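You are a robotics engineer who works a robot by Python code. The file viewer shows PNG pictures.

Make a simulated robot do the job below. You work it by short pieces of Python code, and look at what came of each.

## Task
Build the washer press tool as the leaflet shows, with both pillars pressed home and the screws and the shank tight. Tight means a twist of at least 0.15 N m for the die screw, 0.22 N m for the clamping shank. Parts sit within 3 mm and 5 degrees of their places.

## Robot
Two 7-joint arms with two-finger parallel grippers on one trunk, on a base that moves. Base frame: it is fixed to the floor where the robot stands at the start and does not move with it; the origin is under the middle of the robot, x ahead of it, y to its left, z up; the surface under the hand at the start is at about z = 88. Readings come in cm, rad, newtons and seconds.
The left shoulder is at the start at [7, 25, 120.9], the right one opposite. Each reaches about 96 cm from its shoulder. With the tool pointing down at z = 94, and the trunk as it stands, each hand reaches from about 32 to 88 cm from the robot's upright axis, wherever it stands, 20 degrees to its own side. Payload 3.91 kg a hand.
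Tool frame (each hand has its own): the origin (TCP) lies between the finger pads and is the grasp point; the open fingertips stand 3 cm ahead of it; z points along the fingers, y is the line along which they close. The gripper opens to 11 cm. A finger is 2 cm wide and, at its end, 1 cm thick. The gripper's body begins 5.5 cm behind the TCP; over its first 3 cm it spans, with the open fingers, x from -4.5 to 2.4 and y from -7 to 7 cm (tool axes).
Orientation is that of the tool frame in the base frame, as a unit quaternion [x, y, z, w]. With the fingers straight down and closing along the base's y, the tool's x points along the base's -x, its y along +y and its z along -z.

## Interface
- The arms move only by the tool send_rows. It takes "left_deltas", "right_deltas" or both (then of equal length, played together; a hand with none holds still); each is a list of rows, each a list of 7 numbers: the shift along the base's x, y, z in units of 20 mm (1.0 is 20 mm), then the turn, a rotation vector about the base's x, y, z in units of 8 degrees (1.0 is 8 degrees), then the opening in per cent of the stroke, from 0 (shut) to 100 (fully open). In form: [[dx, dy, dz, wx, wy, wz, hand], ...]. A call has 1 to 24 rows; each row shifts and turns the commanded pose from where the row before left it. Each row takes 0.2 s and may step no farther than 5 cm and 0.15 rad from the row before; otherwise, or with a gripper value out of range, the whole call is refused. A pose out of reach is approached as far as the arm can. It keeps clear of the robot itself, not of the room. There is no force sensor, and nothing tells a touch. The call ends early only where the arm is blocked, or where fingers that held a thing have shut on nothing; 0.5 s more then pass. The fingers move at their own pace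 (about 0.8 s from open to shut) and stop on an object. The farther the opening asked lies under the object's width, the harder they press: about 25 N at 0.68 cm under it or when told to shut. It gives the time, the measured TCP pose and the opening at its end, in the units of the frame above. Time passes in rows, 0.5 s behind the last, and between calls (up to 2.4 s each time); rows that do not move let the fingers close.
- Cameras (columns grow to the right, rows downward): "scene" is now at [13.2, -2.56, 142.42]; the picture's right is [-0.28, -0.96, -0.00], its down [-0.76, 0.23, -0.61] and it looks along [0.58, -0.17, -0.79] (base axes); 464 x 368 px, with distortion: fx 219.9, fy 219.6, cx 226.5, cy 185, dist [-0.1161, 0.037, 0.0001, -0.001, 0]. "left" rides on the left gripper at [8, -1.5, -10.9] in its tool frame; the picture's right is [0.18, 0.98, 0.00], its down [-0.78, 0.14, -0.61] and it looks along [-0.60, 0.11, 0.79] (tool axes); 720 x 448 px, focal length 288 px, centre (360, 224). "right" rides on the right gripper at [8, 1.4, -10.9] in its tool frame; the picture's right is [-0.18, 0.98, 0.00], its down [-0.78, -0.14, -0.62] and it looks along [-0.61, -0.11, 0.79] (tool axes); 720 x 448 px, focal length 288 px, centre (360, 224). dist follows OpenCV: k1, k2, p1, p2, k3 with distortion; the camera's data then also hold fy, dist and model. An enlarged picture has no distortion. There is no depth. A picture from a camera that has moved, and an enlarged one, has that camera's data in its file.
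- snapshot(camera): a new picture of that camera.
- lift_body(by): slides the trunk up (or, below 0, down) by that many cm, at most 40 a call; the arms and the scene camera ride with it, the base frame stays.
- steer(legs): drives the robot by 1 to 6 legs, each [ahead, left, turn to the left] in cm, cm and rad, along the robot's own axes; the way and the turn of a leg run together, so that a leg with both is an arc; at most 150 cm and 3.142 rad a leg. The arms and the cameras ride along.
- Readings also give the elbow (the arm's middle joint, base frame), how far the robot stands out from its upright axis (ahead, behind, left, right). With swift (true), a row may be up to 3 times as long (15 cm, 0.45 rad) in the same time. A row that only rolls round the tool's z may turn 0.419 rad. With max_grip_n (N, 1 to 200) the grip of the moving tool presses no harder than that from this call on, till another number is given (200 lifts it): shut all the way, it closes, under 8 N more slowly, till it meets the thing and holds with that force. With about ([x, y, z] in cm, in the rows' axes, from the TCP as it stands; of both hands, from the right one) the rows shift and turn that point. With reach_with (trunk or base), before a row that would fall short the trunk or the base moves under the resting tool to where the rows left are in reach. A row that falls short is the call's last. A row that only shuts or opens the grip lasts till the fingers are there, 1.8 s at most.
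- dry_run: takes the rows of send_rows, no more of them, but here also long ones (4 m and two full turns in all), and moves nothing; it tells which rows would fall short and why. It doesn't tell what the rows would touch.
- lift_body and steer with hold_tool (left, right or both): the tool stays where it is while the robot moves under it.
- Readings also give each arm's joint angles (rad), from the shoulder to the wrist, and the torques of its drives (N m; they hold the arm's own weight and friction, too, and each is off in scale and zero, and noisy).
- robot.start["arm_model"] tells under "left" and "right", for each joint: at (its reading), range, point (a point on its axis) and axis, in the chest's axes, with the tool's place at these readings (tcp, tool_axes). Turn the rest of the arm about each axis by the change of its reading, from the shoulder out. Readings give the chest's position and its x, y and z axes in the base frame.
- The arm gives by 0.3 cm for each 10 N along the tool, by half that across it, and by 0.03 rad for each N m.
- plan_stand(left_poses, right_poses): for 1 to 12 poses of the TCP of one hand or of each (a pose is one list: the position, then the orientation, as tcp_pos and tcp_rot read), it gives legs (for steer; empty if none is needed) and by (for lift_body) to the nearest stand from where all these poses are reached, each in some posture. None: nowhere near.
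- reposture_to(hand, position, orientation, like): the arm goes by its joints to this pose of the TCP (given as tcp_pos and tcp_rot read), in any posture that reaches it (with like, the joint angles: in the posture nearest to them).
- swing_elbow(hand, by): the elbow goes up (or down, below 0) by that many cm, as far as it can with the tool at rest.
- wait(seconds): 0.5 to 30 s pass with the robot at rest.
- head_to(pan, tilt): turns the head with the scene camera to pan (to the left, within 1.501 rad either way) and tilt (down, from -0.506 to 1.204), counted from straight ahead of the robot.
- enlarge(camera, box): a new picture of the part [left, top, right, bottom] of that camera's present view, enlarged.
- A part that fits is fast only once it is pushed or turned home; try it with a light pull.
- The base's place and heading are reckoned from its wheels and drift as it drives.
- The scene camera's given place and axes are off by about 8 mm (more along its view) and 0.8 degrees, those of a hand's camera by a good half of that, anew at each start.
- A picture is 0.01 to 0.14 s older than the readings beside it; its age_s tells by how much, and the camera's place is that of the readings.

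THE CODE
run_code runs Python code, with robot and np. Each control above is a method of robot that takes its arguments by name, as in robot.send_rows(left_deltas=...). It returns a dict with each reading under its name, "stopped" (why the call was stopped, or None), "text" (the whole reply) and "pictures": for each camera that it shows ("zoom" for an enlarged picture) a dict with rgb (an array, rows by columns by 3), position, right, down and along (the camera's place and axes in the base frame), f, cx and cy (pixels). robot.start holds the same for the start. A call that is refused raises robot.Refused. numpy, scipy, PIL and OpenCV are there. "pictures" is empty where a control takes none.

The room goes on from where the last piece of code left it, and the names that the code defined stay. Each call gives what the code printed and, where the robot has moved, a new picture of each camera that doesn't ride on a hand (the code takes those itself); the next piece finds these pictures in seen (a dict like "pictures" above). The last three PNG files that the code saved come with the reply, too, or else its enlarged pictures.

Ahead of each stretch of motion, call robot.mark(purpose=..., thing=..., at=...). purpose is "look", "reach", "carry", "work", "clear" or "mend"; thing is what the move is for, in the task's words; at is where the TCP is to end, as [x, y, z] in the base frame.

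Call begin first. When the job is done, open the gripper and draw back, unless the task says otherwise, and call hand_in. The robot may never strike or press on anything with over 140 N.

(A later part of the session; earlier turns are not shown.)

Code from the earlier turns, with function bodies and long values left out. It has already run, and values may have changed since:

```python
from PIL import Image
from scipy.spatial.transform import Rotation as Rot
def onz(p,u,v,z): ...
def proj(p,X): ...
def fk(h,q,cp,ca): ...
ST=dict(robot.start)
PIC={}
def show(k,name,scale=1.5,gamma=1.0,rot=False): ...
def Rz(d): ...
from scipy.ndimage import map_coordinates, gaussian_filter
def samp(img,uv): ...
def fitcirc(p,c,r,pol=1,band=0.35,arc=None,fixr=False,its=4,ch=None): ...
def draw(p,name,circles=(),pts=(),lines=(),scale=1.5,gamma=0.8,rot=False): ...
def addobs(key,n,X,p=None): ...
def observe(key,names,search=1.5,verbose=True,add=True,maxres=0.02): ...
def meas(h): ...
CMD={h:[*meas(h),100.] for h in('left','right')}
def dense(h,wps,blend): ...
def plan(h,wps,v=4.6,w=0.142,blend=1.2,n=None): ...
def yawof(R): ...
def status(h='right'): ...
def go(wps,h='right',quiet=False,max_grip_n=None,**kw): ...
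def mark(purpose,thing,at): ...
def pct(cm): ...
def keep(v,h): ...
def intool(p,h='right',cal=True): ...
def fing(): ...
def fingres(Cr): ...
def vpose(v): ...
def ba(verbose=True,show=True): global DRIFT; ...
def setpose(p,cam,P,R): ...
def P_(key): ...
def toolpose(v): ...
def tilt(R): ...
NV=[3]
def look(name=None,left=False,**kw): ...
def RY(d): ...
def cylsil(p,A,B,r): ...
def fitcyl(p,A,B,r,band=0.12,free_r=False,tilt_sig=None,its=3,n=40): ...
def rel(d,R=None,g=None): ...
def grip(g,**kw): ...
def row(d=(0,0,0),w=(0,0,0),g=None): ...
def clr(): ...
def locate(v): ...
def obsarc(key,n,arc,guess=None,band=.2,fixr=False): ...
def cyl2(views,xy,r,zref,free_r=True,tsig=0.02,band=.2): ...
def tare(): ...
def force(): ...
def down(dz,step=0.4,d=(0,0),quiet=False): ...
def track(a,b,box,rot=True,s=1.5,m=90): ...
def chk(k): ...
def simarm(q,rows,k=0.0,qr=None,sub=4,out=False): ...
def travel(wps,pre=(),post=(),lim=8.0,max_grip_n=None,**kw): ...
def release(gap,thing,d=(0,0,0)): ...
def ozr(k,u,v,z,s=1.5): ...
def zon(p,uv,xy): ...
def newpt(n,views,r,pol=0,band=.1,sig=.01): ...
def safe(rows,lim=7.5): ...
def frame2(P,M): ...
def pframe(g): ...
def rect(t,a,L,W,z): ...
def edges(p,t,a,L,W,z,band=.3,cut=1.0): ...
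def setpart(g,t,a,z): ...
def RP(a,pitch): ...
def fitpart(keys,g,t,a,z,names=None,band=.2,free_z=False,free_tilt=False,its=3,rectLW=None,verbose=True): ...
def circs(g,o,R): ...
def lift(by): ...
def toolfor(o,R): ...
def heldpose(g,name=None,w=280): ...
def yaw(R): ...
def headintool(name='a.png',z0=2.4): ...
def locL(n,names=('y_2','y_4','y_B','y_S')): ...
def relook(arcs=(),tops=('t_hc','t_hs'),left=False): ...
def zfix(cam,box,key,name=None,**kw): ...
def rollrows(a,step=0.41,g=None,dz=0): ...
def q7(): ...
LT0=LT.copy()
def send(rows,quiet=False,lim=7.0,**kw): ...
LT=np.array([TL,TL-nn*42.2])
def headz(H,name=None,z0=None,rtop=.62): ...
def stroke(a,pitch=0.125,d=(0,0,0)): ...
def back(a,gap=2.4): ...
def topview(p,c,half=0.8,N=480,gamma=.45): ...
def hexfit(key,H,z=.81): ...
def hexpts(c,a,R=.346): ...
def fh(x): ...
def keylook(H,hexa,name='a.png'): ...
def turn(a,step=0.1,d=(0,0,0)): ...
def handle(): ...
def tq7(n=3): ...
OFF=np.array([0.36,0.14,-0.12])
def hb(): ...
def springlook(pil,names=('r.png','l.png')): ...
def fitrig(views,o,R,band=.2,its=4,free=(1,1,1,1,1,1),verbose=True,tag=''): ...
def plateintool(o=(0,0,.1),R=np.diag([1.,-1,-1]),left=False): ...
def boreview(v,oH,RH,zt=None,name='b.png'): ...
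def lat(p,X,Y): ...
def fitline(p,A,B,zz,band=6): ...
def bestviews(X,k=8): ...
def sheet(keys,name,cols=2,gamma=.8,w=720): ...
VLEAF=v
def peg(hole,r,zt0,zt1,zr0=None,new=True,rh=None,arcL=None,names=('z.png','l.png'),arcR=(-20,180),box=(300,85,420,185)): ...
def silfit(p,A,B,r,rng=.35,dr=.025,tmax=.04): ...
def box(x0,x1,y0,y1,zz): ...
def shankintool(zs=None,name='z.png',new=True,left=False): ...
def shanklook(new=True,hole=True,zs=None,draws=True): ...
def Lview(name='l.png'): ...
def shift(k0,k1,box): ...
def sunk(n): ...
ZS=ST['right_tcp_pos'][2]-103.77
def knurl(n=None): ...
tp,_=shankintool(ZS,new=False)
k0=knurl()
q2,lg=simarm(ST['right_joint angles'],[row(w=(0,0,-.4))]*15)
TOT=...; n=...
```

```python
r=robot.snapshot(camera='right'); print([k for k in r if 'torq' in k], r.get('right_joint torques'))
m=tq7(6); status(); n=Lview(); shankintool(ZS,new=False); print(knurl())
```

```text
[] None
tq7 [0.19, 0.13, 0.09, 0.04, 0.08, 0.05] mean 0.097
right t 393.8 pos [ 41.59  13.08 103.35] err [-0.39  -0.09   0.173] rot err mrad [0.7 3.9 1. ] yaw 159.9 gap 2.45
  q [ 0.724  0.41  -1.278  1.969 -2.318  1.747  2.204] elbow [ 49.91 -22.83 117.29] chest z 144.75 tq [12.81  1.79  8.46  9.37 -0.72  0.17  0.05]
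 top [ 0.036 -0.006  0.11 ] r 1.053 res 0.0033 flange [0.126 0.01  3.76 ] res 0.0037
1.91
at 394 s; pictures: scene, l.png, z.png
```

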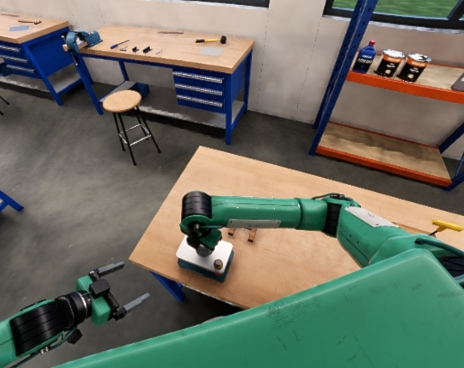

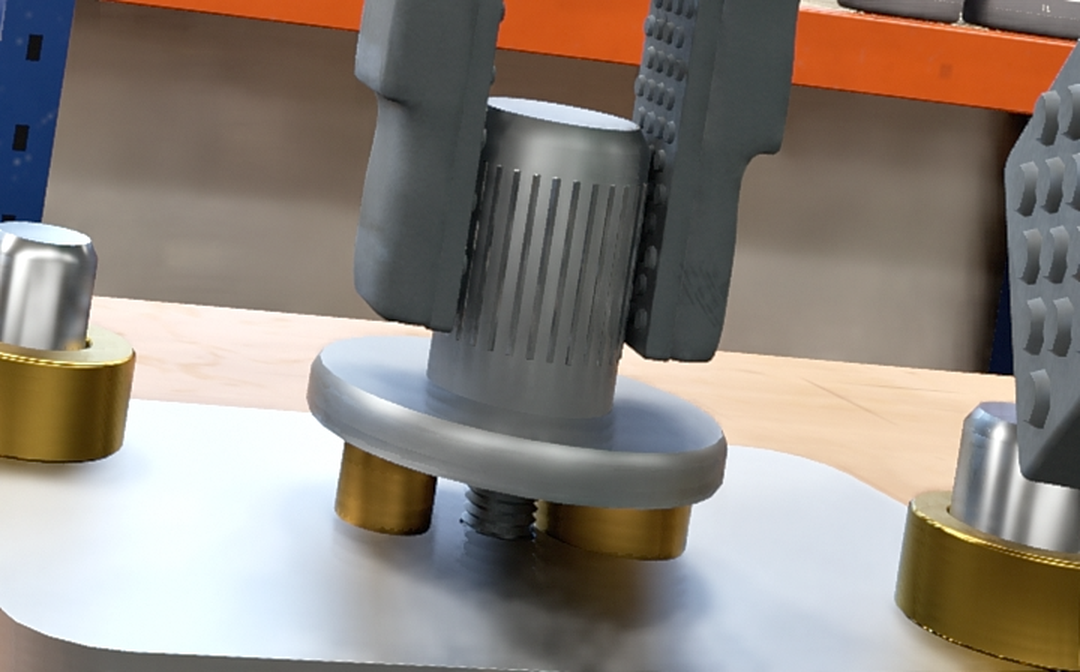

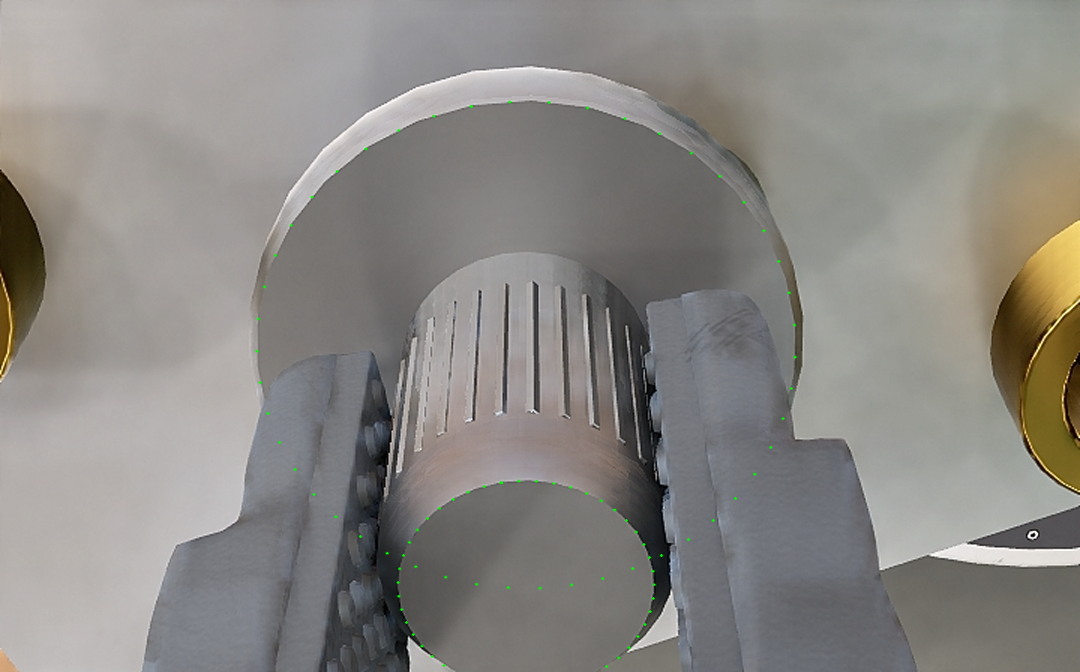

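```python
TQ=[]
for i in range(4):
    turn(.05,step=.025); TOT+=.05; TQ.append(ST['right_joint torques'][6])
    n=Lview(); shankintool(ZS,new=False); print('total %.2f'%TOT,'knurl',knurl())
print(TQ,np.mean(TQ))
```

```text
yaw 157.4 z 103.35 gap 2.46 tq7 0.31 q7 2.241 (np.float64(11.8), np.float64(14.2))
  force on tool N [ 3.7  4.3 -6.9] dtq7 0.32
 top [ 0.024 -0.006  0.11 ] r 1.054 res 0.0042 flange [0.115 0.012 3.76 ] res 0.0031
total 25.50 knurl 1.55
yaw 154.7 z 103.35 gap 2.46 tq7 0.39 q7 2.281 (np.float64(11.7), np.float64(14.1))
  force on tool N [ 3.8  5.1 -6.7] dtq7 0.40
 top [ 0.005 -0.006  0.11 ] r 1.054 res 0.0036 flange [0.103 0.011 3.76 ] res 0.0030
total 25.55 knurl 0.77
yaw 152.0 z 103.35 gap 2.46 tq7 0.39 q7 2.325 (np.float64(11.5), np.float64(13.8))
  force on tool N [ 6.6  4.4 -7.2] dtq7 0.40
 top [ 0.021 -0.009  0.11 ] r 1.055 res 0.0038 flange [0.099 0.008 3.76 ] res 0.0030
total 25.60 knurl -0.48
yaw 148.9 z 103.35 gap 2.45 tq7 0.49 q7 2.372 (np.float64(11.1), np.float64(13.5))
  force on tool N [ 6.4  3.8 -6.1] dtq7 0.50
 top [ 0.016 -0.009  0.11 ] r 1.055 res 0.0037 flange [0.094 0.008 3.76 ] res 0.0031
total 25.65 knurl -3.57
[0.31, 0.39, 0.39, 0.49] 0.39499999999999996
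at 396 s; pictures: scene, l.png, z.png
```

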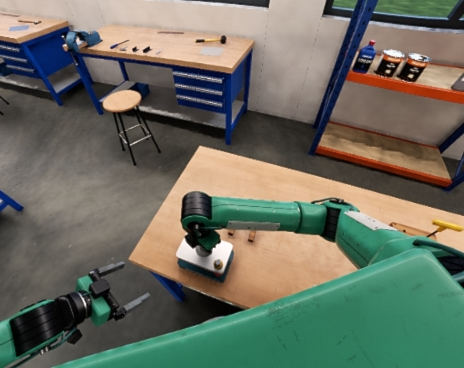

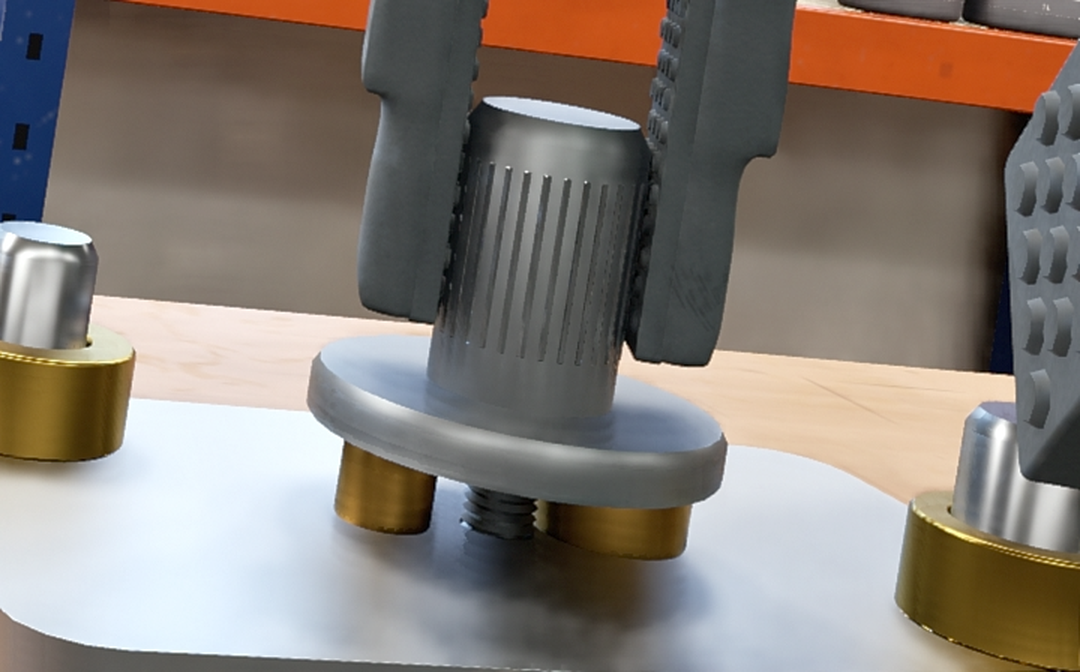

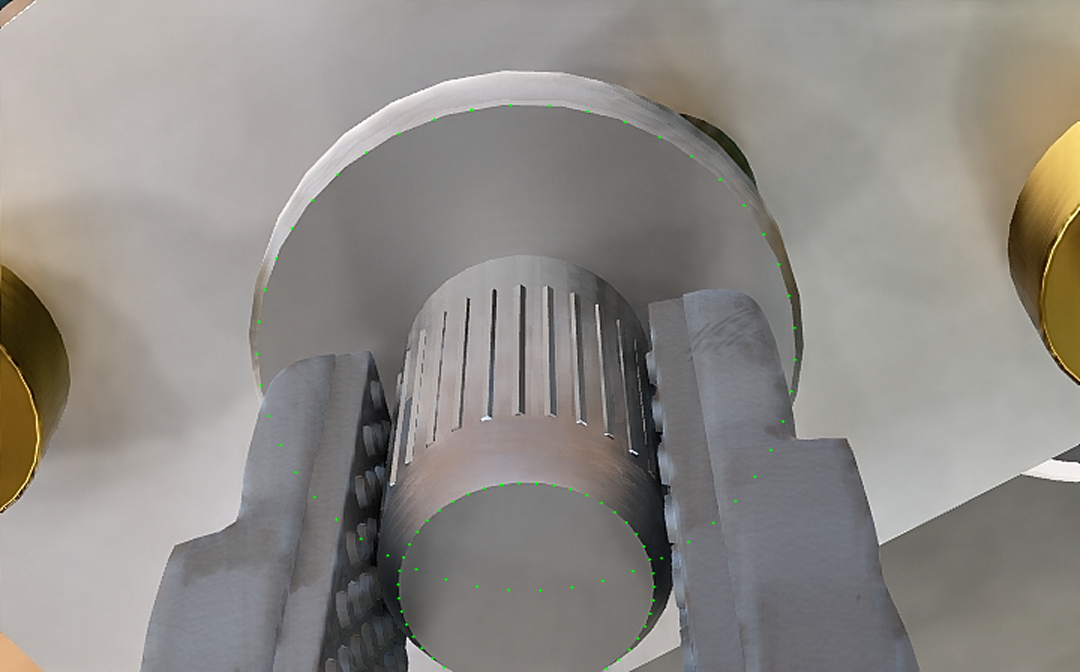

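```python
n=NV[0]; p=P_(f'L{n}')
draw(p,'l.png',lines=[LT,LT0],rot=True,gamma=.8)
show('L32_leaf','a.png',rot=True); show('S0','b.png',scale=2.3)
print(robot.start['arm_model']['right']); print(ST['left_joint angles'],ST['left_tcp_pos'],ST['left_elbow'],CMD['left']); print(fk('right',ST['right_joint angles'],ST['chest position'],ST['chest axes'])[2]); print({k:ST[k] for k in ST if 'stand' in k or 'chest' in k or 'head' in k})
```

```text
{'at': [0.69464, 1.78006, -0.19321, 2.16089, -1.13621, 1.88775, -2.57384], 'range': [[-1.15192, 2.96706], [-0.40143, 2.56563], [-2.56563, 2.56563], [0.03491, 2.51327], [-2.86234, 2.86234], [-2.00713, 2.00713], [-3.00197, 3.00197]], 'point': [[6.65, -17.23, 0.08], [6.65, -24.79, 0.1], [5.05, -36.52, 2.03], [3.06, -63.98, 7.51], [13.27, -59.59, 12.04], [33.39, -46.71, 19.96], [33.42, -46.73, 14.46]], 'axis': [[0.0, -1.0, 0.0018], [-0.7665, -0.0011, -0.6423], [-0.1334, -0.9779, 0.161], [-0.4694, 0.2054, 0.8587], [0.7995, 0.5118, 0.3146], [-0.5376, 0.8432, -0.0054], [0.0055, -0.0028, -1.0]], 'slides': [False, False, False, False, False, False, False], 'tcp': [33.49, -46.77, 0.96], 'tool_axes': [[-1.0, 0.0001, -0.0055], [0.0001, 1.0, -0.0028], [0.0055, -0.0028, -1.0]]}
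[0.353, 1.29, -1.278, 2.367, -2.869, 0.342, -2.648] [24.62, 29.37, 106.8] [-15.02, 58.44, 132.53] [array([ 24.857,  29.325, 106.593]), array([[-0.528,  0.515,  0.675],
       [ 0.317,  0.857, -0.406],
       [-0.788,  0.   , -0.616]]), 100.0]
[[ 17.627 -14.804 144.798]
 [ 21.141 -21.498 144.825]
 [ 29.538 -22.365 136.304]
 [ 49.189 -22.398 116.258]
 [ 47.544 -10.556 117.299]
 [ 41.266  13.271 122.426]
 [ 41.291  13.263 116.926]]
{'robot x, y, heading': [3.31, -2.88, 0.481], 'stands out': [47.3, 29.0, 70.4, 46.1], 'chest position': [3.73, -2.64, 144.72], 'chest axes': [[0.8854, 0.4648, -0.0026], [-0.4648, 0.8854, -0.0009], [0.0019, 0.002, 1.0]], 'head pan, tilt': [-0.288, 0.913]}
at 396 s; pictures: l.png, a.png, b.png
```

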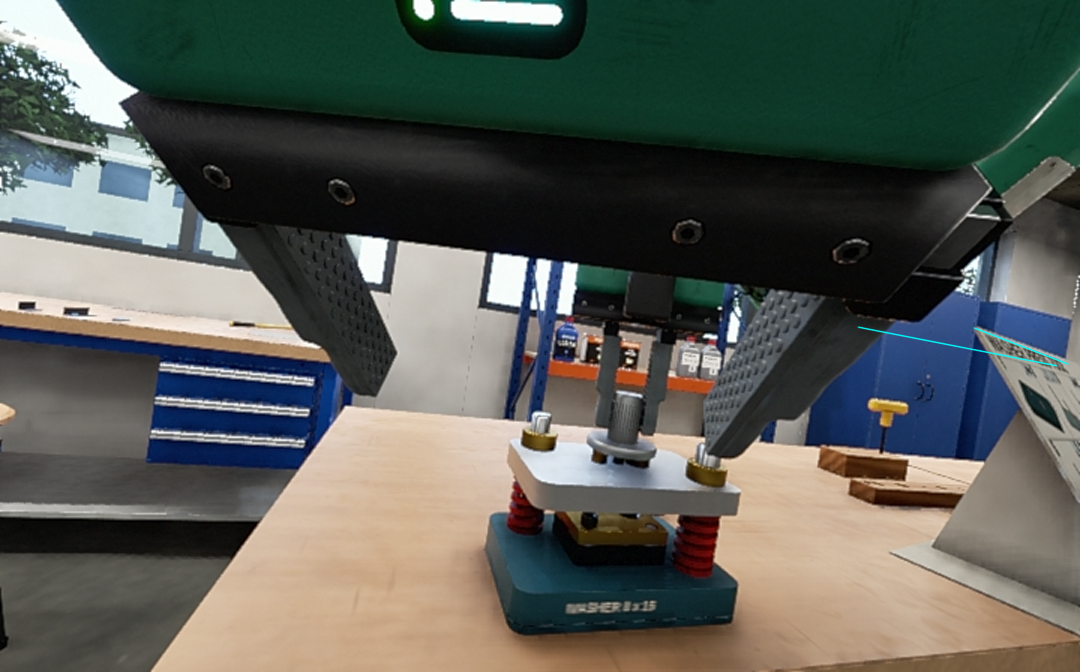

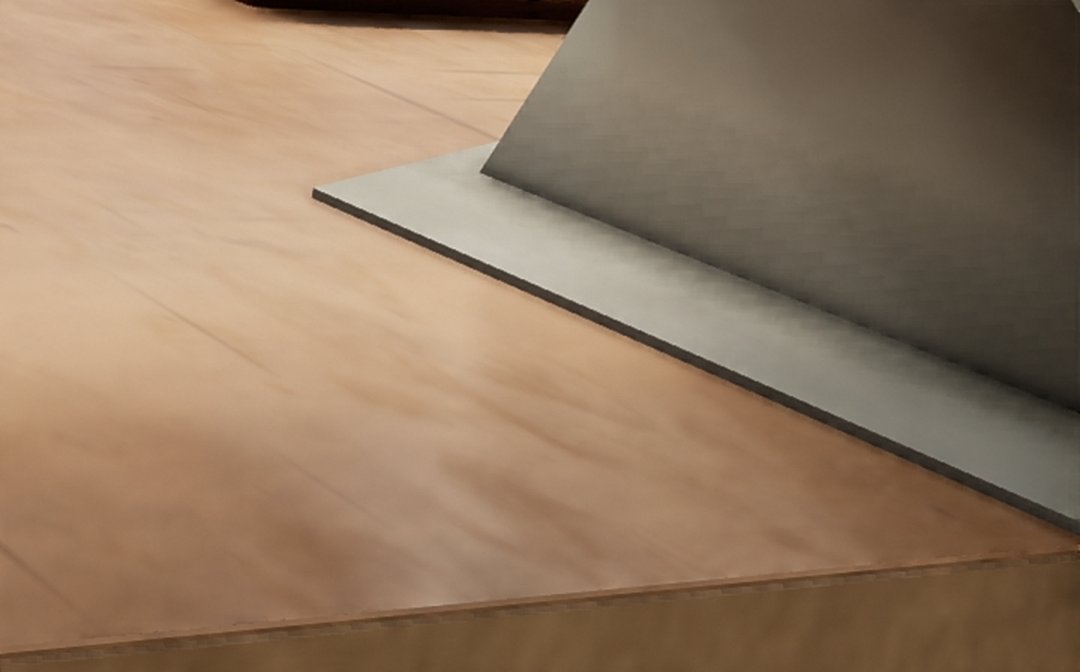

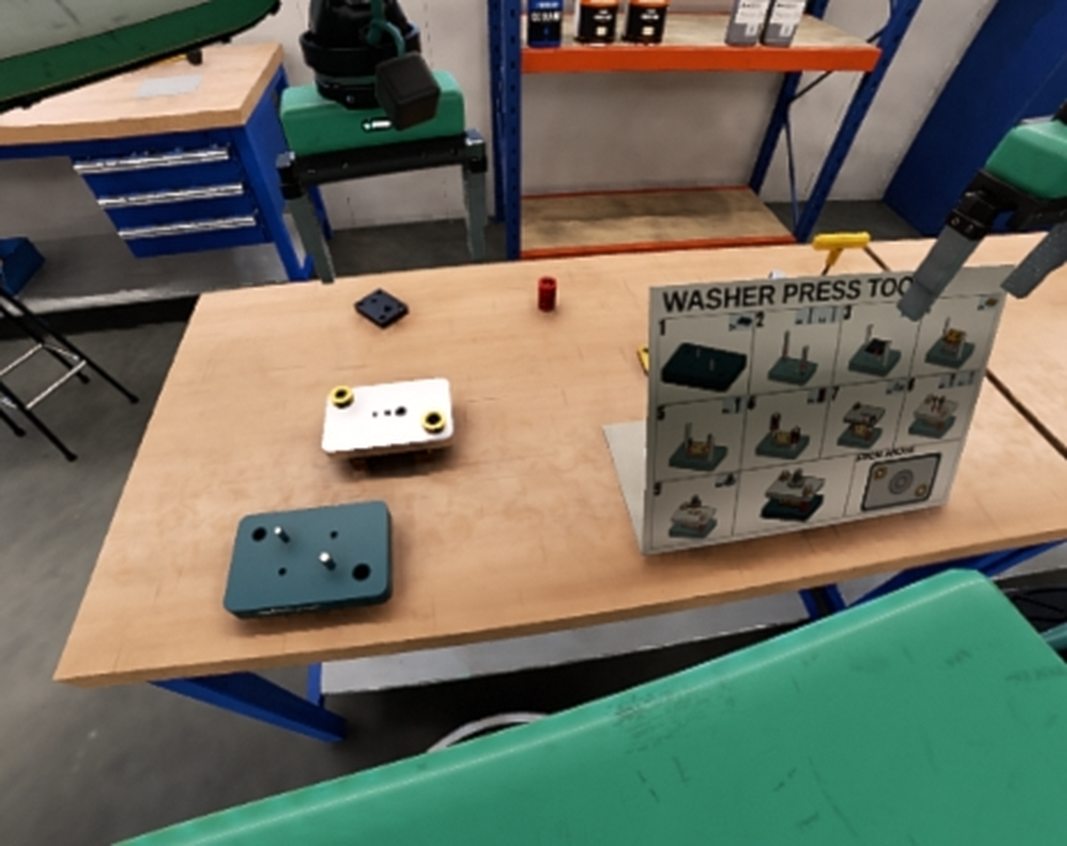

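```python
def leafmodel(o,ang):
    R=Rz(ang); o=np.array([*o,87.95]); F=lambda a,b,z: o+R@[-a,-b,z]
    return dict(F=F,R=R,TL=F(4.07,0,26.35),TR=F(4.07,42.15,26.35),BL=F(19.2,0,.3),BR=F(19.2,42.15,.3),KL=F(0,0,.3),KR=F(0,42.15,.3))
def leaflines(M): return [[M[k] for k in('TL','TR','BR','BL','TL')],[M[k] for k in('BL','KL','KR','BR')]]
def dens(L): return [np.concatenate([np.linspace(a,b,20) for a,b in zip(l[:-1],l[1:])]) for l in L]
M0=leafmodel((50.7,-25.4),-8.05); M1=leafmodel((40.15,-24.95),6.2)
a=draw(P_('S0'),None,lines=dens(leaflines(M0)),scale=5); Image.fromarray(a[520:1280,1250:2300]).save('b.png')
zfix('left',[0,0,150,250],f'L{n}_lf'); draw(P_(f'L{n}_lf'),'l.png',lines=dens(leaflines(M1)),rot=True,scale=2)
pr=P_(VLEAF); Ls=[l[(l-pr['position'])@pr['along']>3] for l in dens([[M1['KL'],M1['KR']],[M1['KR'],M1['BR']],[M1['BL'],M1['BR']],[M1['BR'],M1['TR']]])]; draw(pr,'a.png',lines=Ls);
```

```text
at 396 s; pictures: b.png, l.png, a.png
```

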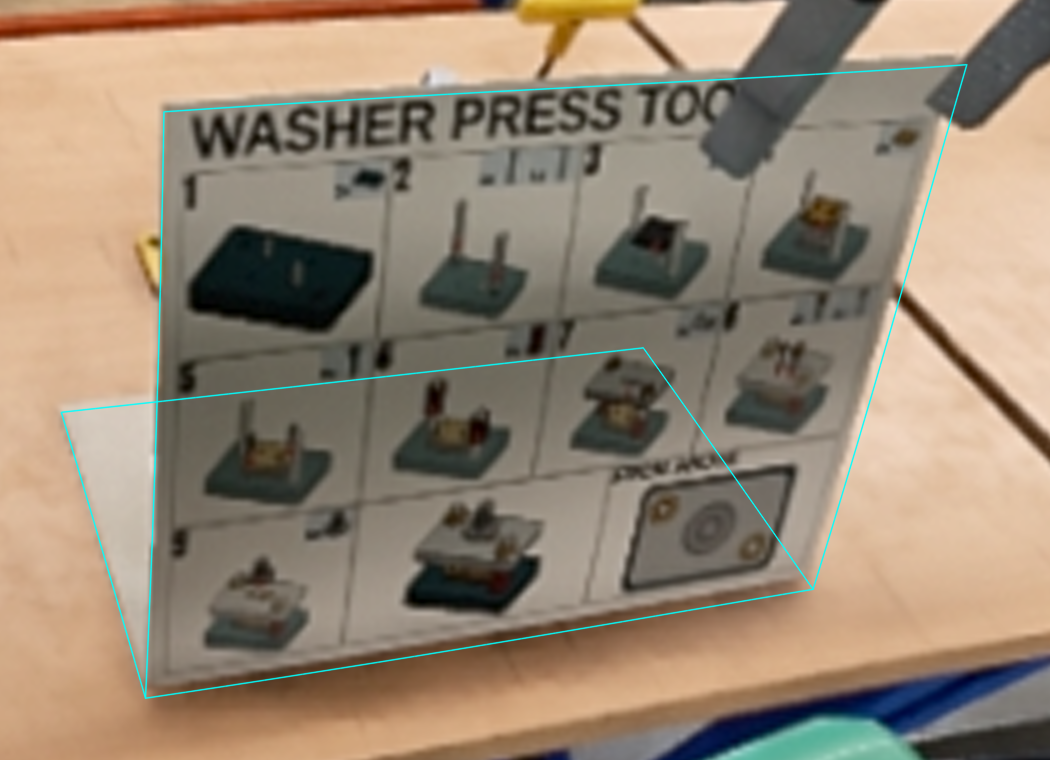

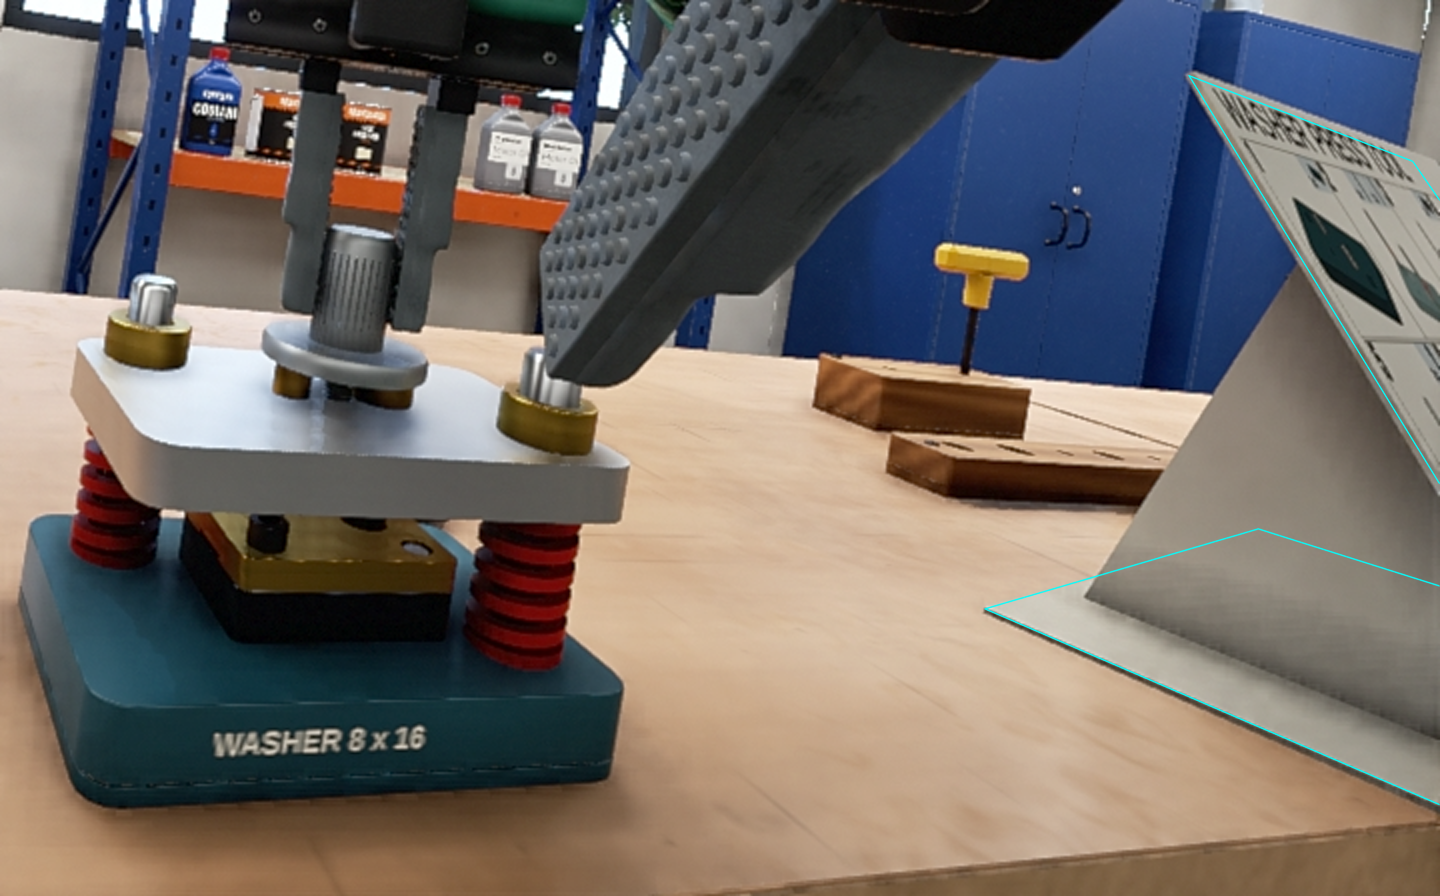

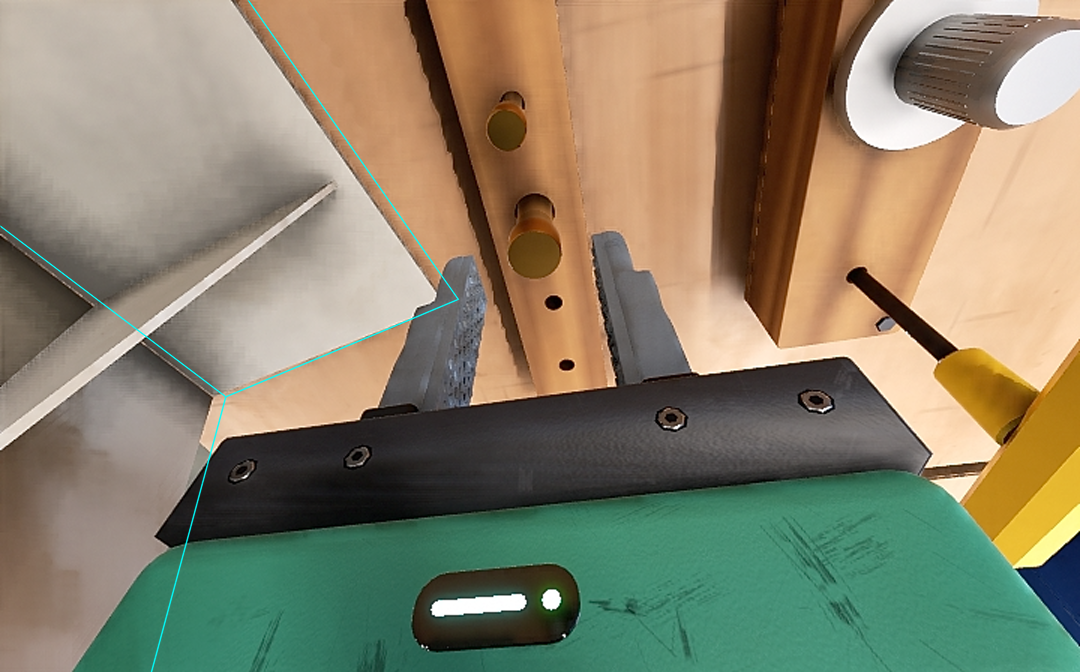

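```python
pl=P_(f'L{n}_lf'); H_,W_=pl['rgb'].shape[:2]; gt=onz(pl,W_-1087/2,H_-598/2,88.25); print('gusset tip a,b',-(gt-M1['KL'])@M1['R'])
RNG={h:np.array(robot.start['arm_model'][h]['range']) for h in('left','right')}
def simgen(h,q,rows,sub=4):
    q=np.array(q,float); cp,ca=ST['chest position'],ST['chest axes']; P,R,_,_=fk(h,q,cp,ca); log=[]
    for r in rows:
        for s in range(sub):
            P=P+np.array(r[:3])*2/sub; R=Rot.from_rotvec(np.array(r[3:6])*np.radians(8)/sub).as_matrix()@R
            for it in range(2):
                p,Rr,pts,axs=fk(h,q,cp,ca); J=np.r_[np.cross(axs,(p-pts)/100).T,axs.T]; e=np.r_[(P-p)/100,Rot.from_matrix(R@Rr.T).as_rotvec()]; q=q+np.linalg.pinv(J)@e
        p,Rr,pts,axs=fk(h,q,cp,ca); log.append((q.copy(),p,Rr,pts))
    return log
def dboard(X,M):
    e=M['BR']-M['BL']; u=M['TL']-M['BL']; d=X-M['BL']; return np.linalg.norm(d-np.clip(d@e/(e@e),0,1)[:,None]*e-np.clip(d@u/(u@u),0,1)[:,None]*u,axis=1)
def dasm(X):
    d=np.abs((X-[41.65,13.1,95.6])@Rz(81.96))-[8.2,5.2,7.7]; return np.linalg.norm(np.maximum(d,0),axis=1)
def blobs(p,R,pts):
    X=[np.linspace(pts[1],pts[3],12),np.linspace(pts[3],pts[5],12),np.linspace(pts[5],p-11*R[:,2],4),[p+R@[8.5,0,-12]],[p+R@[x,y,-5.5] for x in(-2.4,2.4) for y in(-6,-3,0,3,6)]+[p+R@[-4.5,0,-5.8]]]
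    return np.concatenate(X),np.concatenate([np.full(len(x),r) for x,r in zip(X,(5,4.7,4.7,3,0))])
def report(h,log,M,tag=''):
    B=[blobs(*l[1:]) for l in log]; Ms=M if isinstance(M,list) else [M]*len(B); Q=np.array([l[0] for l in log])
    print(tag,'n',len(log),'board %.1f'%min((dboard(X,m)-r).min() for (X,r),m in zip(B,Ms)),'arm-board %.1f'%min((dboard(X,m)-r)[:28].min() for (X,r),m in zip(B,Ms)),'asm %.1f'%min((dasm(X)-r).min() for X,r in B),'table %.1f'%min((X[:,2]-r-87.95).min() for X,r in B),'jointmargin %.2f'%np.minimum(Q-RNG[h][:,0],RNG[h][:,1]-Q).min(),'q',Q[-1].round(2),'elbow',log[-1][3][3].round(0))
def leafgrasp(M,tilt,sgn,s=11.,depth=2.2,back=0):
    e=M['BL']-M['BR']; e/=np.linalg.norm(e); u=M['TL']-M['BL']; u/=np.linalg.norm(u); t=np.radians(tilt); z=-np.cos(t)*e-np.sin(t)*u; x=sgn*(np.cos(t)*u-np.sin(t)*e)
    return M['BL']+s*u-(depth-np.sin(t)*.7)*e-(3+back)*z,np.c_[x,np.cross(z,x),z]
def Mat(f):
    # rigid turn about the fixed point of M1->M0
    A=(M0['R']@M1['R'].T)[:2,:2]; c=np.linalg.solve(np.eye(2)-A,M0['KL'][:2]-A@M1['KL'][:2]); a1=np.degrees(np.arctan2(M1['R'][1,0],M1['R'][0,0])); da=(-8.05-a1)*f
    return leafmodel(c+Rz(da)[:2,:2]@(M1['KL'][:2]-c),a1+da)
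for h in('right','left'):
    for tilt_ in(20,35,50):
        for sgn in(1,-1):
            Pg,Rg=leafgrasp(M1,tilt_,sgn); Pp,_=leafgrasp(M1,tilt_,sgn,back=8); p0=CMD[h][0]
            wps=([(p0+[0,0,7],None,None)] if h=='right' else [])+[(Pp,Rg,None),(Pg,Rg,None)]
            rows=plan(h,wps); lg=simgen(h,ST[h+'_joint angles'],rows); report(h,lg,M1,f'{h} {tilt_} {sgn}')
            Ms=[Mat(f) for f in np.linspace(0,1,11)]; G_=[leafgrasp(m,tilt_,sgn) for m in Ms]
            rr=[[*((b[0]-a[0])/2),*(Rot.from_matrix(b[1]@a[1].T).as_rotvec()/np.radians(8)),0] for a,b in zip(G_[:-1],G_[1:])]
            report(h,simgen(h,lg[-1][0],rr),Ms[1:],'      drag')
```

```text
gusset tip a,b [1.121 8.722 0.   ]
right 20 1 n 15 board -4.7 arm-board -4.7 asm 3.0 table 7.6 jointmargin -0.65 q [ 0.18  0.74 -1.44  2.06 -2.22  2.5   3.24] elbow [ 38. -41. 115.]
      drag n 10 board -4.6 arm-board -4.6 asm 5.3 table 7.6 jointmargin -0.49 q [ 0.32  0.77 -1.23  1.88 -2.04  2.47  3.11] elbow [ 42. -40. 117.]
right 20 -1 n 24 board -1.2 arm-board -1.2 asm -2.4 table 4.7 jointmargin -0.34 q [ 0.52  0.72 -1.83  2.06 -1.94  2.25  0.28] elbow [ 46. -37. 118.]
      drag n 10 board -3.3 arm-board -3.3 asm 5.4 table 4.7 jointmargin -0.24 q [ 0.66  0.8  -1.67  1.89 -1.78  2.22  0.09] elbow [ 50. -38. 122.]
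right 35 1 n 14 board -4.4 arm-board -4.4 asm 5.1 table 9.5 jointmargin -0.48 q [ 0.17  0.85 -1.35  2.19 -2.22  2.3   3.19] elbow [ 39. -44. 117.]
      drag n 10 board -3.9 arm-board -3.9 asm 8.9 table 9.5 jointmargin -0.29 q [ 0.3   0.88 -1.13  2.   -1.99  2.27  3.09] elbow [ 43. -44. 119.]
right 35 -1 n 24 board -2.3 arm-board -2.3 asm 1.3 table 8.6 jointmargin -0.19 q [ 0.52  0.85 -1.75  2.19 -2.02  2.08  0.2 ] elbow [ 47. -41. 121.]
      drag n 10 board -2.7 arm-board -2.7 asm 9.1 table 8.6 jointmargin -0.07 q [ 0.65  0.93 -1.57  2.   -1.8   2.04  0.04] elbow [ 49. -42. 125.]
right 50 1 n 13 board -3.0 arm-board -3.0 asm 7.2 table 11.3 jointmargin -0.28 q [ 0.12  0.98 -1.23  2.29 -2.21  2.06  3.11] elbow [ 39. -48. 121.]
      drag n 10 board -2.9 arm-board -2.9 asm 14.1 table 11.3 jointmargin -0.11 q [ 0.25  1.   -1.03  2.09 -1.95  2.03  3.05] elbow [ 42. -47. 123.]
right 50 -1 n 23 board -1.6 arm-board -1.6 asm 5.8 table 11.3 jointmargin -0.00 q [ 0.49  1.01 -1.64  2.3  -2.08  1.87  0.09] elbow [ 46. -46. 125.]
      drag n 10 board -1.5 arm-board -1.5 asm 11.2 table 11.3 jointmargin 0.14 q [ 0.61  1.07 -1.47  2.09 -1.81  1.83 -0.03] elbow [ 48. -46. 128.]
left 20 1 n 26 board 5.5 arm-board 6.7 asm 4.2 table 7.5 jointmargin 0.01 q [-0.18 -0.16 -1.05  1.53 -2.15  1.11 -0.85] elbow [ -3.  13. 106.]
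      drag n 10 board 5.3 arm-board 6.6 asm 1.8 table 7.5 jointmargin 0.07 q [ 0.16 -0.33 -0.96  1.16 -1.93  1.37 -1.  ] elbow [ 11.  13. 108.]
left 20 -1 n 14 board 5.0 arm-board 6.7 asm 4.5 table 4.5 jointmargin -0.09 q [ 0.97 -0.3  -2.31  1.53 -1.79 -0.19 -2.97] elbow [ 31.  25. 122.]
      drag n 10 board 4.9 arm-board 6.6 asm 4.3 table 4.5 jointmargin -0.24 q [ 1.3  -0.64 -2.71  1.16 -2.14 -0.8  -2.15] elbow [ 36.  15. 135.]
left 35 1 n 25 board 2.9 arm-board 5.2 asm 7.1 table 9.5 jointmargin 0.00 q [-0.23 -0.3  -0.98  1.54 -2.47  1.42 -0.77] elbow [ -2.   7. 108.]
      drag n 10 board 2.7 arm-board 5.1 asm 5.6 table 9.5 jointmargin -0.07 q [ 0.12 -0.47 -0.86  1.15 -2.3   1.61 -0.96] elbow [ 12.   8. 110.]
left 35 -1 n 15 board 3.1 arm-board 5.2 asm 5.5 table 8.4 jointmargin -0.35 q [ 0.62 -0.14 -1.82  1.54 -1.81  0.63 -3.36] elbow [ 21.  26. 112.]
      drag n 10 board 3.0 arm-board 5.1 asm 3.1 table 8.4 jointmargin -0.94 q [ 0.7  -0.28 -1.64  1.15 -1.36  1.01 -3.94] elbow [ 26.  23. 116.]
left 50 1 n 24 board -1.2 arm-board 2.9 asm 8.6 table 11.3 jointmargin -0.06 q [-0.29 -0.46 -0.93  1.48 -2.8   1.67 -0.8 ] elbow [ -1.   2. 111.]
      drag n 10 board -1.4 arm-board 2.7 asm 10.4 table 11.3 jointmargin -0.22 q [ 0.08 -0.62 -0.77  1.08 -2.68  1.8  -1.  ] elbow [ 13.   3. 113.]
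left 50 -1 n 15 board 1.0 arm-board 2.9 asm 5.4 table 11.2 jointmargin -0.28 q [ 0.62 -0.24 -1.75  1.48 -1.88  0.97 -3.28] elbow [ 23.  23. 113.]
      drag n 10 board 0.9 arm-board 2.8 asm 6.2 table 11.2 jointmargin -0.80 q [ 0.73 -0.39 -1.61  1.08 -1.55  1.23 -3.81] elbow [ 27.  19. 118.]
at 396 s; pictures: none, as the robot has not moved
```

```python
def onplane(p,u,v,X0,nn):
    a=onz(p,u,v,0.); d=a-p['position']; return p['position']+d*((X0-p['position'])@nn)/(d@nn)
ga=onplane(pl,W_-1295/2,H_-268/2,gt,M1['R'][:,1]); loc=lambda X,M=M1: (X-M['KL'])@M['R']*[-1,-1,1]+[0,0,.3]
print('apex',loc(ga),'right gusset tip',loc(onz(pr,332/1.5,182/1.5,88.25)),loc(onz(pr,337/1.5,189/1.5,88.25)),'right corner',loc(onz(pr,214/1.5,396/1.5,88.25)))
A_=loc(ga); T_=loc(gt)
def gusgrasp(M,tilt=35,zz=6.5,back=0,depth=0,b=8.9):
    a=T_[0]+(A_[0]-T_[0])*(zz-T_[2])/(A_[2]-T_[2]); t=np.radians(tilt); z=M['R']@[-np.sin(t),0,-np.cos(t)]; x=M['R']@[np.cos(t),0,-np.sin(t)]
    return M['F'](a,b,zz)+(depth-back)*z,np.c_[x,np.cross(z,x),z]
def nullswing(h,q,zel):
    q=np.array(q,float); cp,ca=ST['chest position'],ST['chest axes']; P,R,_,_=fk(h,q,cp,ca)
    for i in range(400):
        p,Rr,pts,axs=fk(h,q,cp,ca); J=np.r_[np.cross(axs,(p-pts)/100).T,axs.T]; e=np.r_[(P-p)/100,Rot.from_matrix(R@Rr.T).as_rotvec()]
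        if pts[3][2]>=zel: break
        nv=np.linalg.svd(J)[2][-1]*.02; nv*=np.sign(fk(h,q+nv,cp,ca)[2][3][2]-pts[3][2]); q=q+np.linalg.pinv(J)@e+nv
    return q
h='right'
for zel in(0,128,136):
    q0=nullswing(h,ST['right_joint angles'],zel)
    for tilt_ in(30,40):
        Pg,Rg=gusgrasp(M1,tilt_); Pp,_=gusgrasp(M1,tilt_,back=6); p0=CMD[h][0]
        wps=[(p0+[0,0,6],None,None),(Pp+[7,10,5],Rg,None),(Pp+[2,0,2.5],Rg,None),(Pg,Rg,None)]
        rows=plan(h,wps); lg=simgen(h,q0,rows); report(h,lg,M1,f'{zel} {tilt_}')
        Ms=[Mat(f) for f in np.linspace(0,1,11)]; G_=[gusgrasp(m,tilt_) for m in Ms]
        rr=[[*((b[0]-a[0])/2),*(Rot.from_matrix(b[1]@a[1].T).as_rotvec()/np.radians(8)),0] for a,b in zip(G_[:-1],G_[1:])]
        report(h,simgen(h,lg[-1][0],rr),Ms[1:],'      drag')
print(G_[0][0],G_[-1][0])
```

```text
apex [ 6.393  8.722 18.63 ] right gusset tip [ 1.949 33.599  0.3  ] [ 1.965 33.974  0.3  ] right corner [19.881 41.732  0.3  ]
0 30 n 16 board 4.0 arm-board 4.0 asm 7.2 table 9.9 jointmargin 0.13 q [ 0.15  1.48 -1.22  2.03 -1.75  0.99  0.85] elbow [ 41. -56. 140.]
      drag n 10 board 3.5 arm-board 3.5 asm 31.8 table 9.9 jointmargin 0.50 q [ 0.22  1.46 -1.14  1.84 -1.49  1.04  0.82] elbow [ 41. -55. 139.]
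0 40 n 16 board 5.3 arm-board 5.3 asm 7.2 table 7.5 jointmargin 0.13 q [ 0.12  1.42 -1.14  1.94 -1.58  1.17  0.74] elbow [ 41. -55. 137.]
      drag n 10 board 4.5 arm-board 4.5 asm 31.8 table 7.5 jointmargin 0.59 q [ 0.19  1.39 -1.06  1.73 -1.36  1.22  0.71] elbow [ 42. -55. 136.]
128 30 n 16 board 4.4 arm-board 4.4 asm 7.2 table 9.9 jointmargin 0.29 q [ 0.84  1.48 -1.96  2.03 -1.72  0.93  0.87] elbow [ 43. -55. 141.]
      drag n 10 board 3.9 arm-board 3.9 asm 31.8 table 9.9 jointmargin 0.50 q [ 0.91  1.46 -1.88  1.84 -1.43  0.96  0.81] elbow [ 44. -54. 141.]
128 40 n 16 board 6.3 arm-board 6.3 asm 7.2 table 7.5 jointmargin 0.34 q [ 0.8   1.43 -1.88  1.94 -1.52  1.07  0.73] elbow [ 44. -54. 139.]
      drag n 10 board 5.6 arm-board 5.6 asm 31.8 table 7.5 jointmargin 0.59 q [ 0.84  1.4  -1.81  1.73 -1.25  1.11  0.67] elbow [ 45. -53. 139.]
136 30 n 16 board 4.7 arm-board 4.7 asm 7.2 table 9.9 jointmargin 0.18 q [ 1.24  1.45 -2.39  2.03 -1.69  0.88  0.88] elbow [ 44. -54. 142.]
      drag n 10 board 4.2 arm-board 4.2 asm 31.8 table 9.9 jointmargin 0.19 q [ 1.29  1.43 -2.31  1.84 -1.38  0.9   0.79] elbow [ 45. -53. 142.]
136 40 n 16 board 6.9 arm-board 6.9 asm 7.2 table 7.5 jointmargin 0.26 q [ 1.15  1.39 -2.28  1.94 -1.47  1.    0.73] elbow [ 46. -53. 140.]
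      drag n 10 board 6.1 arm-board 6.1 asm 31.8 table 7.5 jointmargin 0.29 q [ 1.18  1.38 -2.21  1.73 -1.18  1.04  0.64] elbow [ 46. -52. 140.]
[ 38.224 -34.112  94.45 ] [ 46.578 -33.806  94.45 ]
at 396 s; pictures: none, as the robot has not moved
```

```python
TI=40; Pg,Rg=gusgrasp(M1,TI,b=8.6); Pp,_=gusgrasp(M1,TI,back=6,b=8.6); p0=CMD['right'][0]
wps=[(p0+[0,0,6],None,None),(Pp+OFF+[11,16,8],Rg,None),(Pp+OFF+[4,1,3.5],Rg,None),(Pp+OFF,Rg,None)]
rows=plan('right',wps,blend=2.0); lg=simgen('right',ST['right_joint angles'],rows)
for l in lg:
    X,r=blobs(*l[1:]); d=dboard(X,M1)-r; print(l[1].round(0),'elbow',l[3][3].round(0),'upper %.1f fore %.1f wrist %.1f hand %.1f'%(d[:12].min(),d[12:24].min(),d[24:28].min(),d[28:].min()),l[0].round(2))
safe(rows)
rows[:,6]=pct(4.5); print(robot.dry_run(right_deltas=rows.tolist())['text'][:600])
```

```text
[ 41.  13. 105.] elbow [ 50. -22. 117.] upper 6.7 fore 9.4 wrist 34.3 hand 32.7 [ 0.7   0.4  -1.22  1.99 -2.33  1.81  2.38]
[ 42.  13. 108.] elbow [ 50. -22. 117.] upper 7.6 fore 10.4 wrist 34.2 hand 32.1 [ 0.73  0.4  -1.18  2.04 -2.26  1.87  2.4 ]
[ 43.   9. 109.] elbow [ 51. -27. 119.] upper 8.1 fore 10.6 wrist 30.8 hand 28.6 [ 0.72  0.52 -1.12  2.1  -2.14  1.82  2.27]
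[ 45.   5. 109.] elbow [ 51. -32. 120.] upper 8.5 fore 10.3 wrist 27.4 hand 25.4 [ 0.68  0.66 -1.06  2.12 -2.02  1.75  2.09]
[ 46.   1. 108.] elbow [ 50. -37. 122.] upper 9.1 fore 10.2 wrist 24.5 hand 22.1 [ 0.65  0.78 -1.01  2.11 -1.89  1.7   1.9 ]
[ 48.  -4. 108.] elbow [ 49. -41. 124.] upper 9.7 fore 10.4 wrist 22.3 hand 19.2 [ 0.61  0.89 -0.96  2.08 -1.76  1.67  1.69]
[ 49.  -8. 108.] elbow [ 49. -44. 126.] upper 10.6 fore 10.9 wrist 20.8 hand 17.6 [ 0.58  0.98 -0.93  2.02 -1.64  1.67  1.47]
[ 51. -12. 108.] elbow [ 48. -46. 128.] upper 11.4 fore 11.7 wrist 20.2 hand 17.5 [ 0.56  1.05 -0.92  1.95 -1.54  1.7   1.26]
[ 52. -16. 107.] elbow [ 47. -48. 129.] upper 12.1 fore 12.4 wrist 20.1 hand 18.4 [ 0.54  1.11 -0.91  1.88 -1.47  1.74  1.06]
[ 51. -21. 106.] elbow [ 46. -50. 131.] upper 13.3 fore 13.5 wrist 18.1 hand 16.1 [ 0.48  1.2  -0.92  1.89 -1.45  1.71  0.95]
[ 49. -24. 105.] elbow [ 44. -53. 134.] upper 15.3 fore 14.3 wrist 15.6 hand 13.7 [ 0.39  1.3  -0.93  1.92 -1.45  1.62  0.88]
[ 48. -28. 104.] elbow [ 43. -54. 137.] upper 17.9 fore 14.2 wrist 13.5 hand 11.7 [ 0.32  1.39 -0.95  1.94 -1.44  1.52  0.8 ]
[ 45. -32. 102.] elbow [ 42. -55. 139.] upper 20.2 fore 12.9 wrist 11.2 hand 9.9 [ 0.24  1.46 -0.99  1.95 -1.45  1.41  0.73]
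[ 43. -33. 100.] elbow [ 41. -56. 140.] upper 20.3 fore 10.8 wrist 9.5 hand 8.8 [ 0.19  1.47 -1.03  1.96 -1.48  1.33  0.72]
[ 42. -33.  99.] elbow [ 41. -56. 139.] upper 20.1 fore 9.7 wrist 8.9 hand 8.3 [ 0.17  1.47 -1.05  1.96 -1.5   1.29  0.72]
  rows 15 pred q [ 0.169  1.467 -1.046  1.96  -1.499  1.293  0.721] elbow [ 41. -56. 139.] [ 41. -56. 139.] min clearance 11.6 end [25.  14.3] [25.1 14.3]
every row is in reach
at 396 s; pictures: scene
```

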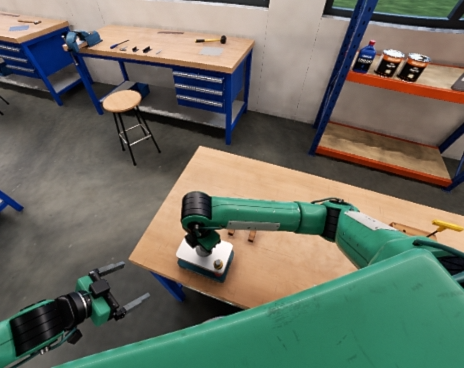

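```python
mark('clear','clamping shank',CMD['right'][0]+[0,0,6]); send({'right':[row(g=pct(4.5))]+[row((0,0,d),g=pct(4.5)) for d in(1.2,2.4,2.4)]})
n=Lview('l0.png'); sunk(n); show(f'R{n}','r0.png')
Pe,Re=gusgrasp(M0,TI,b=8.6); mark('mend','leaflet',Pg)
travel([(Pp+OFF+[11,16,8],Rg,None),(Pp+OFF+[4,1,3.5],Rg,None),(Pp+OFF,Rg,None)],blend=2.0,v=4.0)
v=look(left=True); n=NV[0]; p=P_(v)
GL=[[M1['F'](T_[0],8.6,.3),M1['F'](A_[0],8.6,A_[2])],[M1['KL'],M1['KR']],[M1['KL'],M1['BL']],[M1['BL'],M1['BR']]]
draw(p,'r.png',lines=[l[(l-p['position'])@p['along']>3] for l in dens(GL)],pts=[Pg]);
```

```text
right t 398.5 pos [ 41.76  13.18 109.35] err [-0.22   0.01   0.173] rot err mrad [-1.9  0.5 -0.3] yaw 148.3 gap 4.44
  q [ 0.852  0.417 -1.29   2.051 -2.182  1.81   2.499] elbow [ 53.23 -21.64 120.94] chest z 144.99 tq [12.16  2.26  8.04  8.46  0.01  0.24 -0.05]
flange [-4.938 44.009  0.952] bush [ 2.475 -0.572  0.989] pillar [2.802 0.179 0.977] sunk 0.602 cm
  rows 16 pred q [ 0.358  1.472 -1.253  1.955 -1.488  1.268  0.725] elbow [ 42. -55. 140.] [ 42. -55. 140.] min clearance 14.6 end [25.7 14.6] [25.7 14.6]
right t 402.8 pos [ 41.98 -33.29  99.05] err [-0.406 -0.033  0.124] rot err mrad [ 0.9  3.1 -0. ] yaw -173.7 gap 4.44
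  q [ 0.325  1.468 -1.21   1.958 -1.491  1.281  0.733] elbow [ 42.   -55.87 139.45] chest z 144.83 tq [ 3.65 17.37  6.08  6.64  0.37  0.81  0.02]
at 403 s; pictures: scene, l0.png, r0.png, r.png
```

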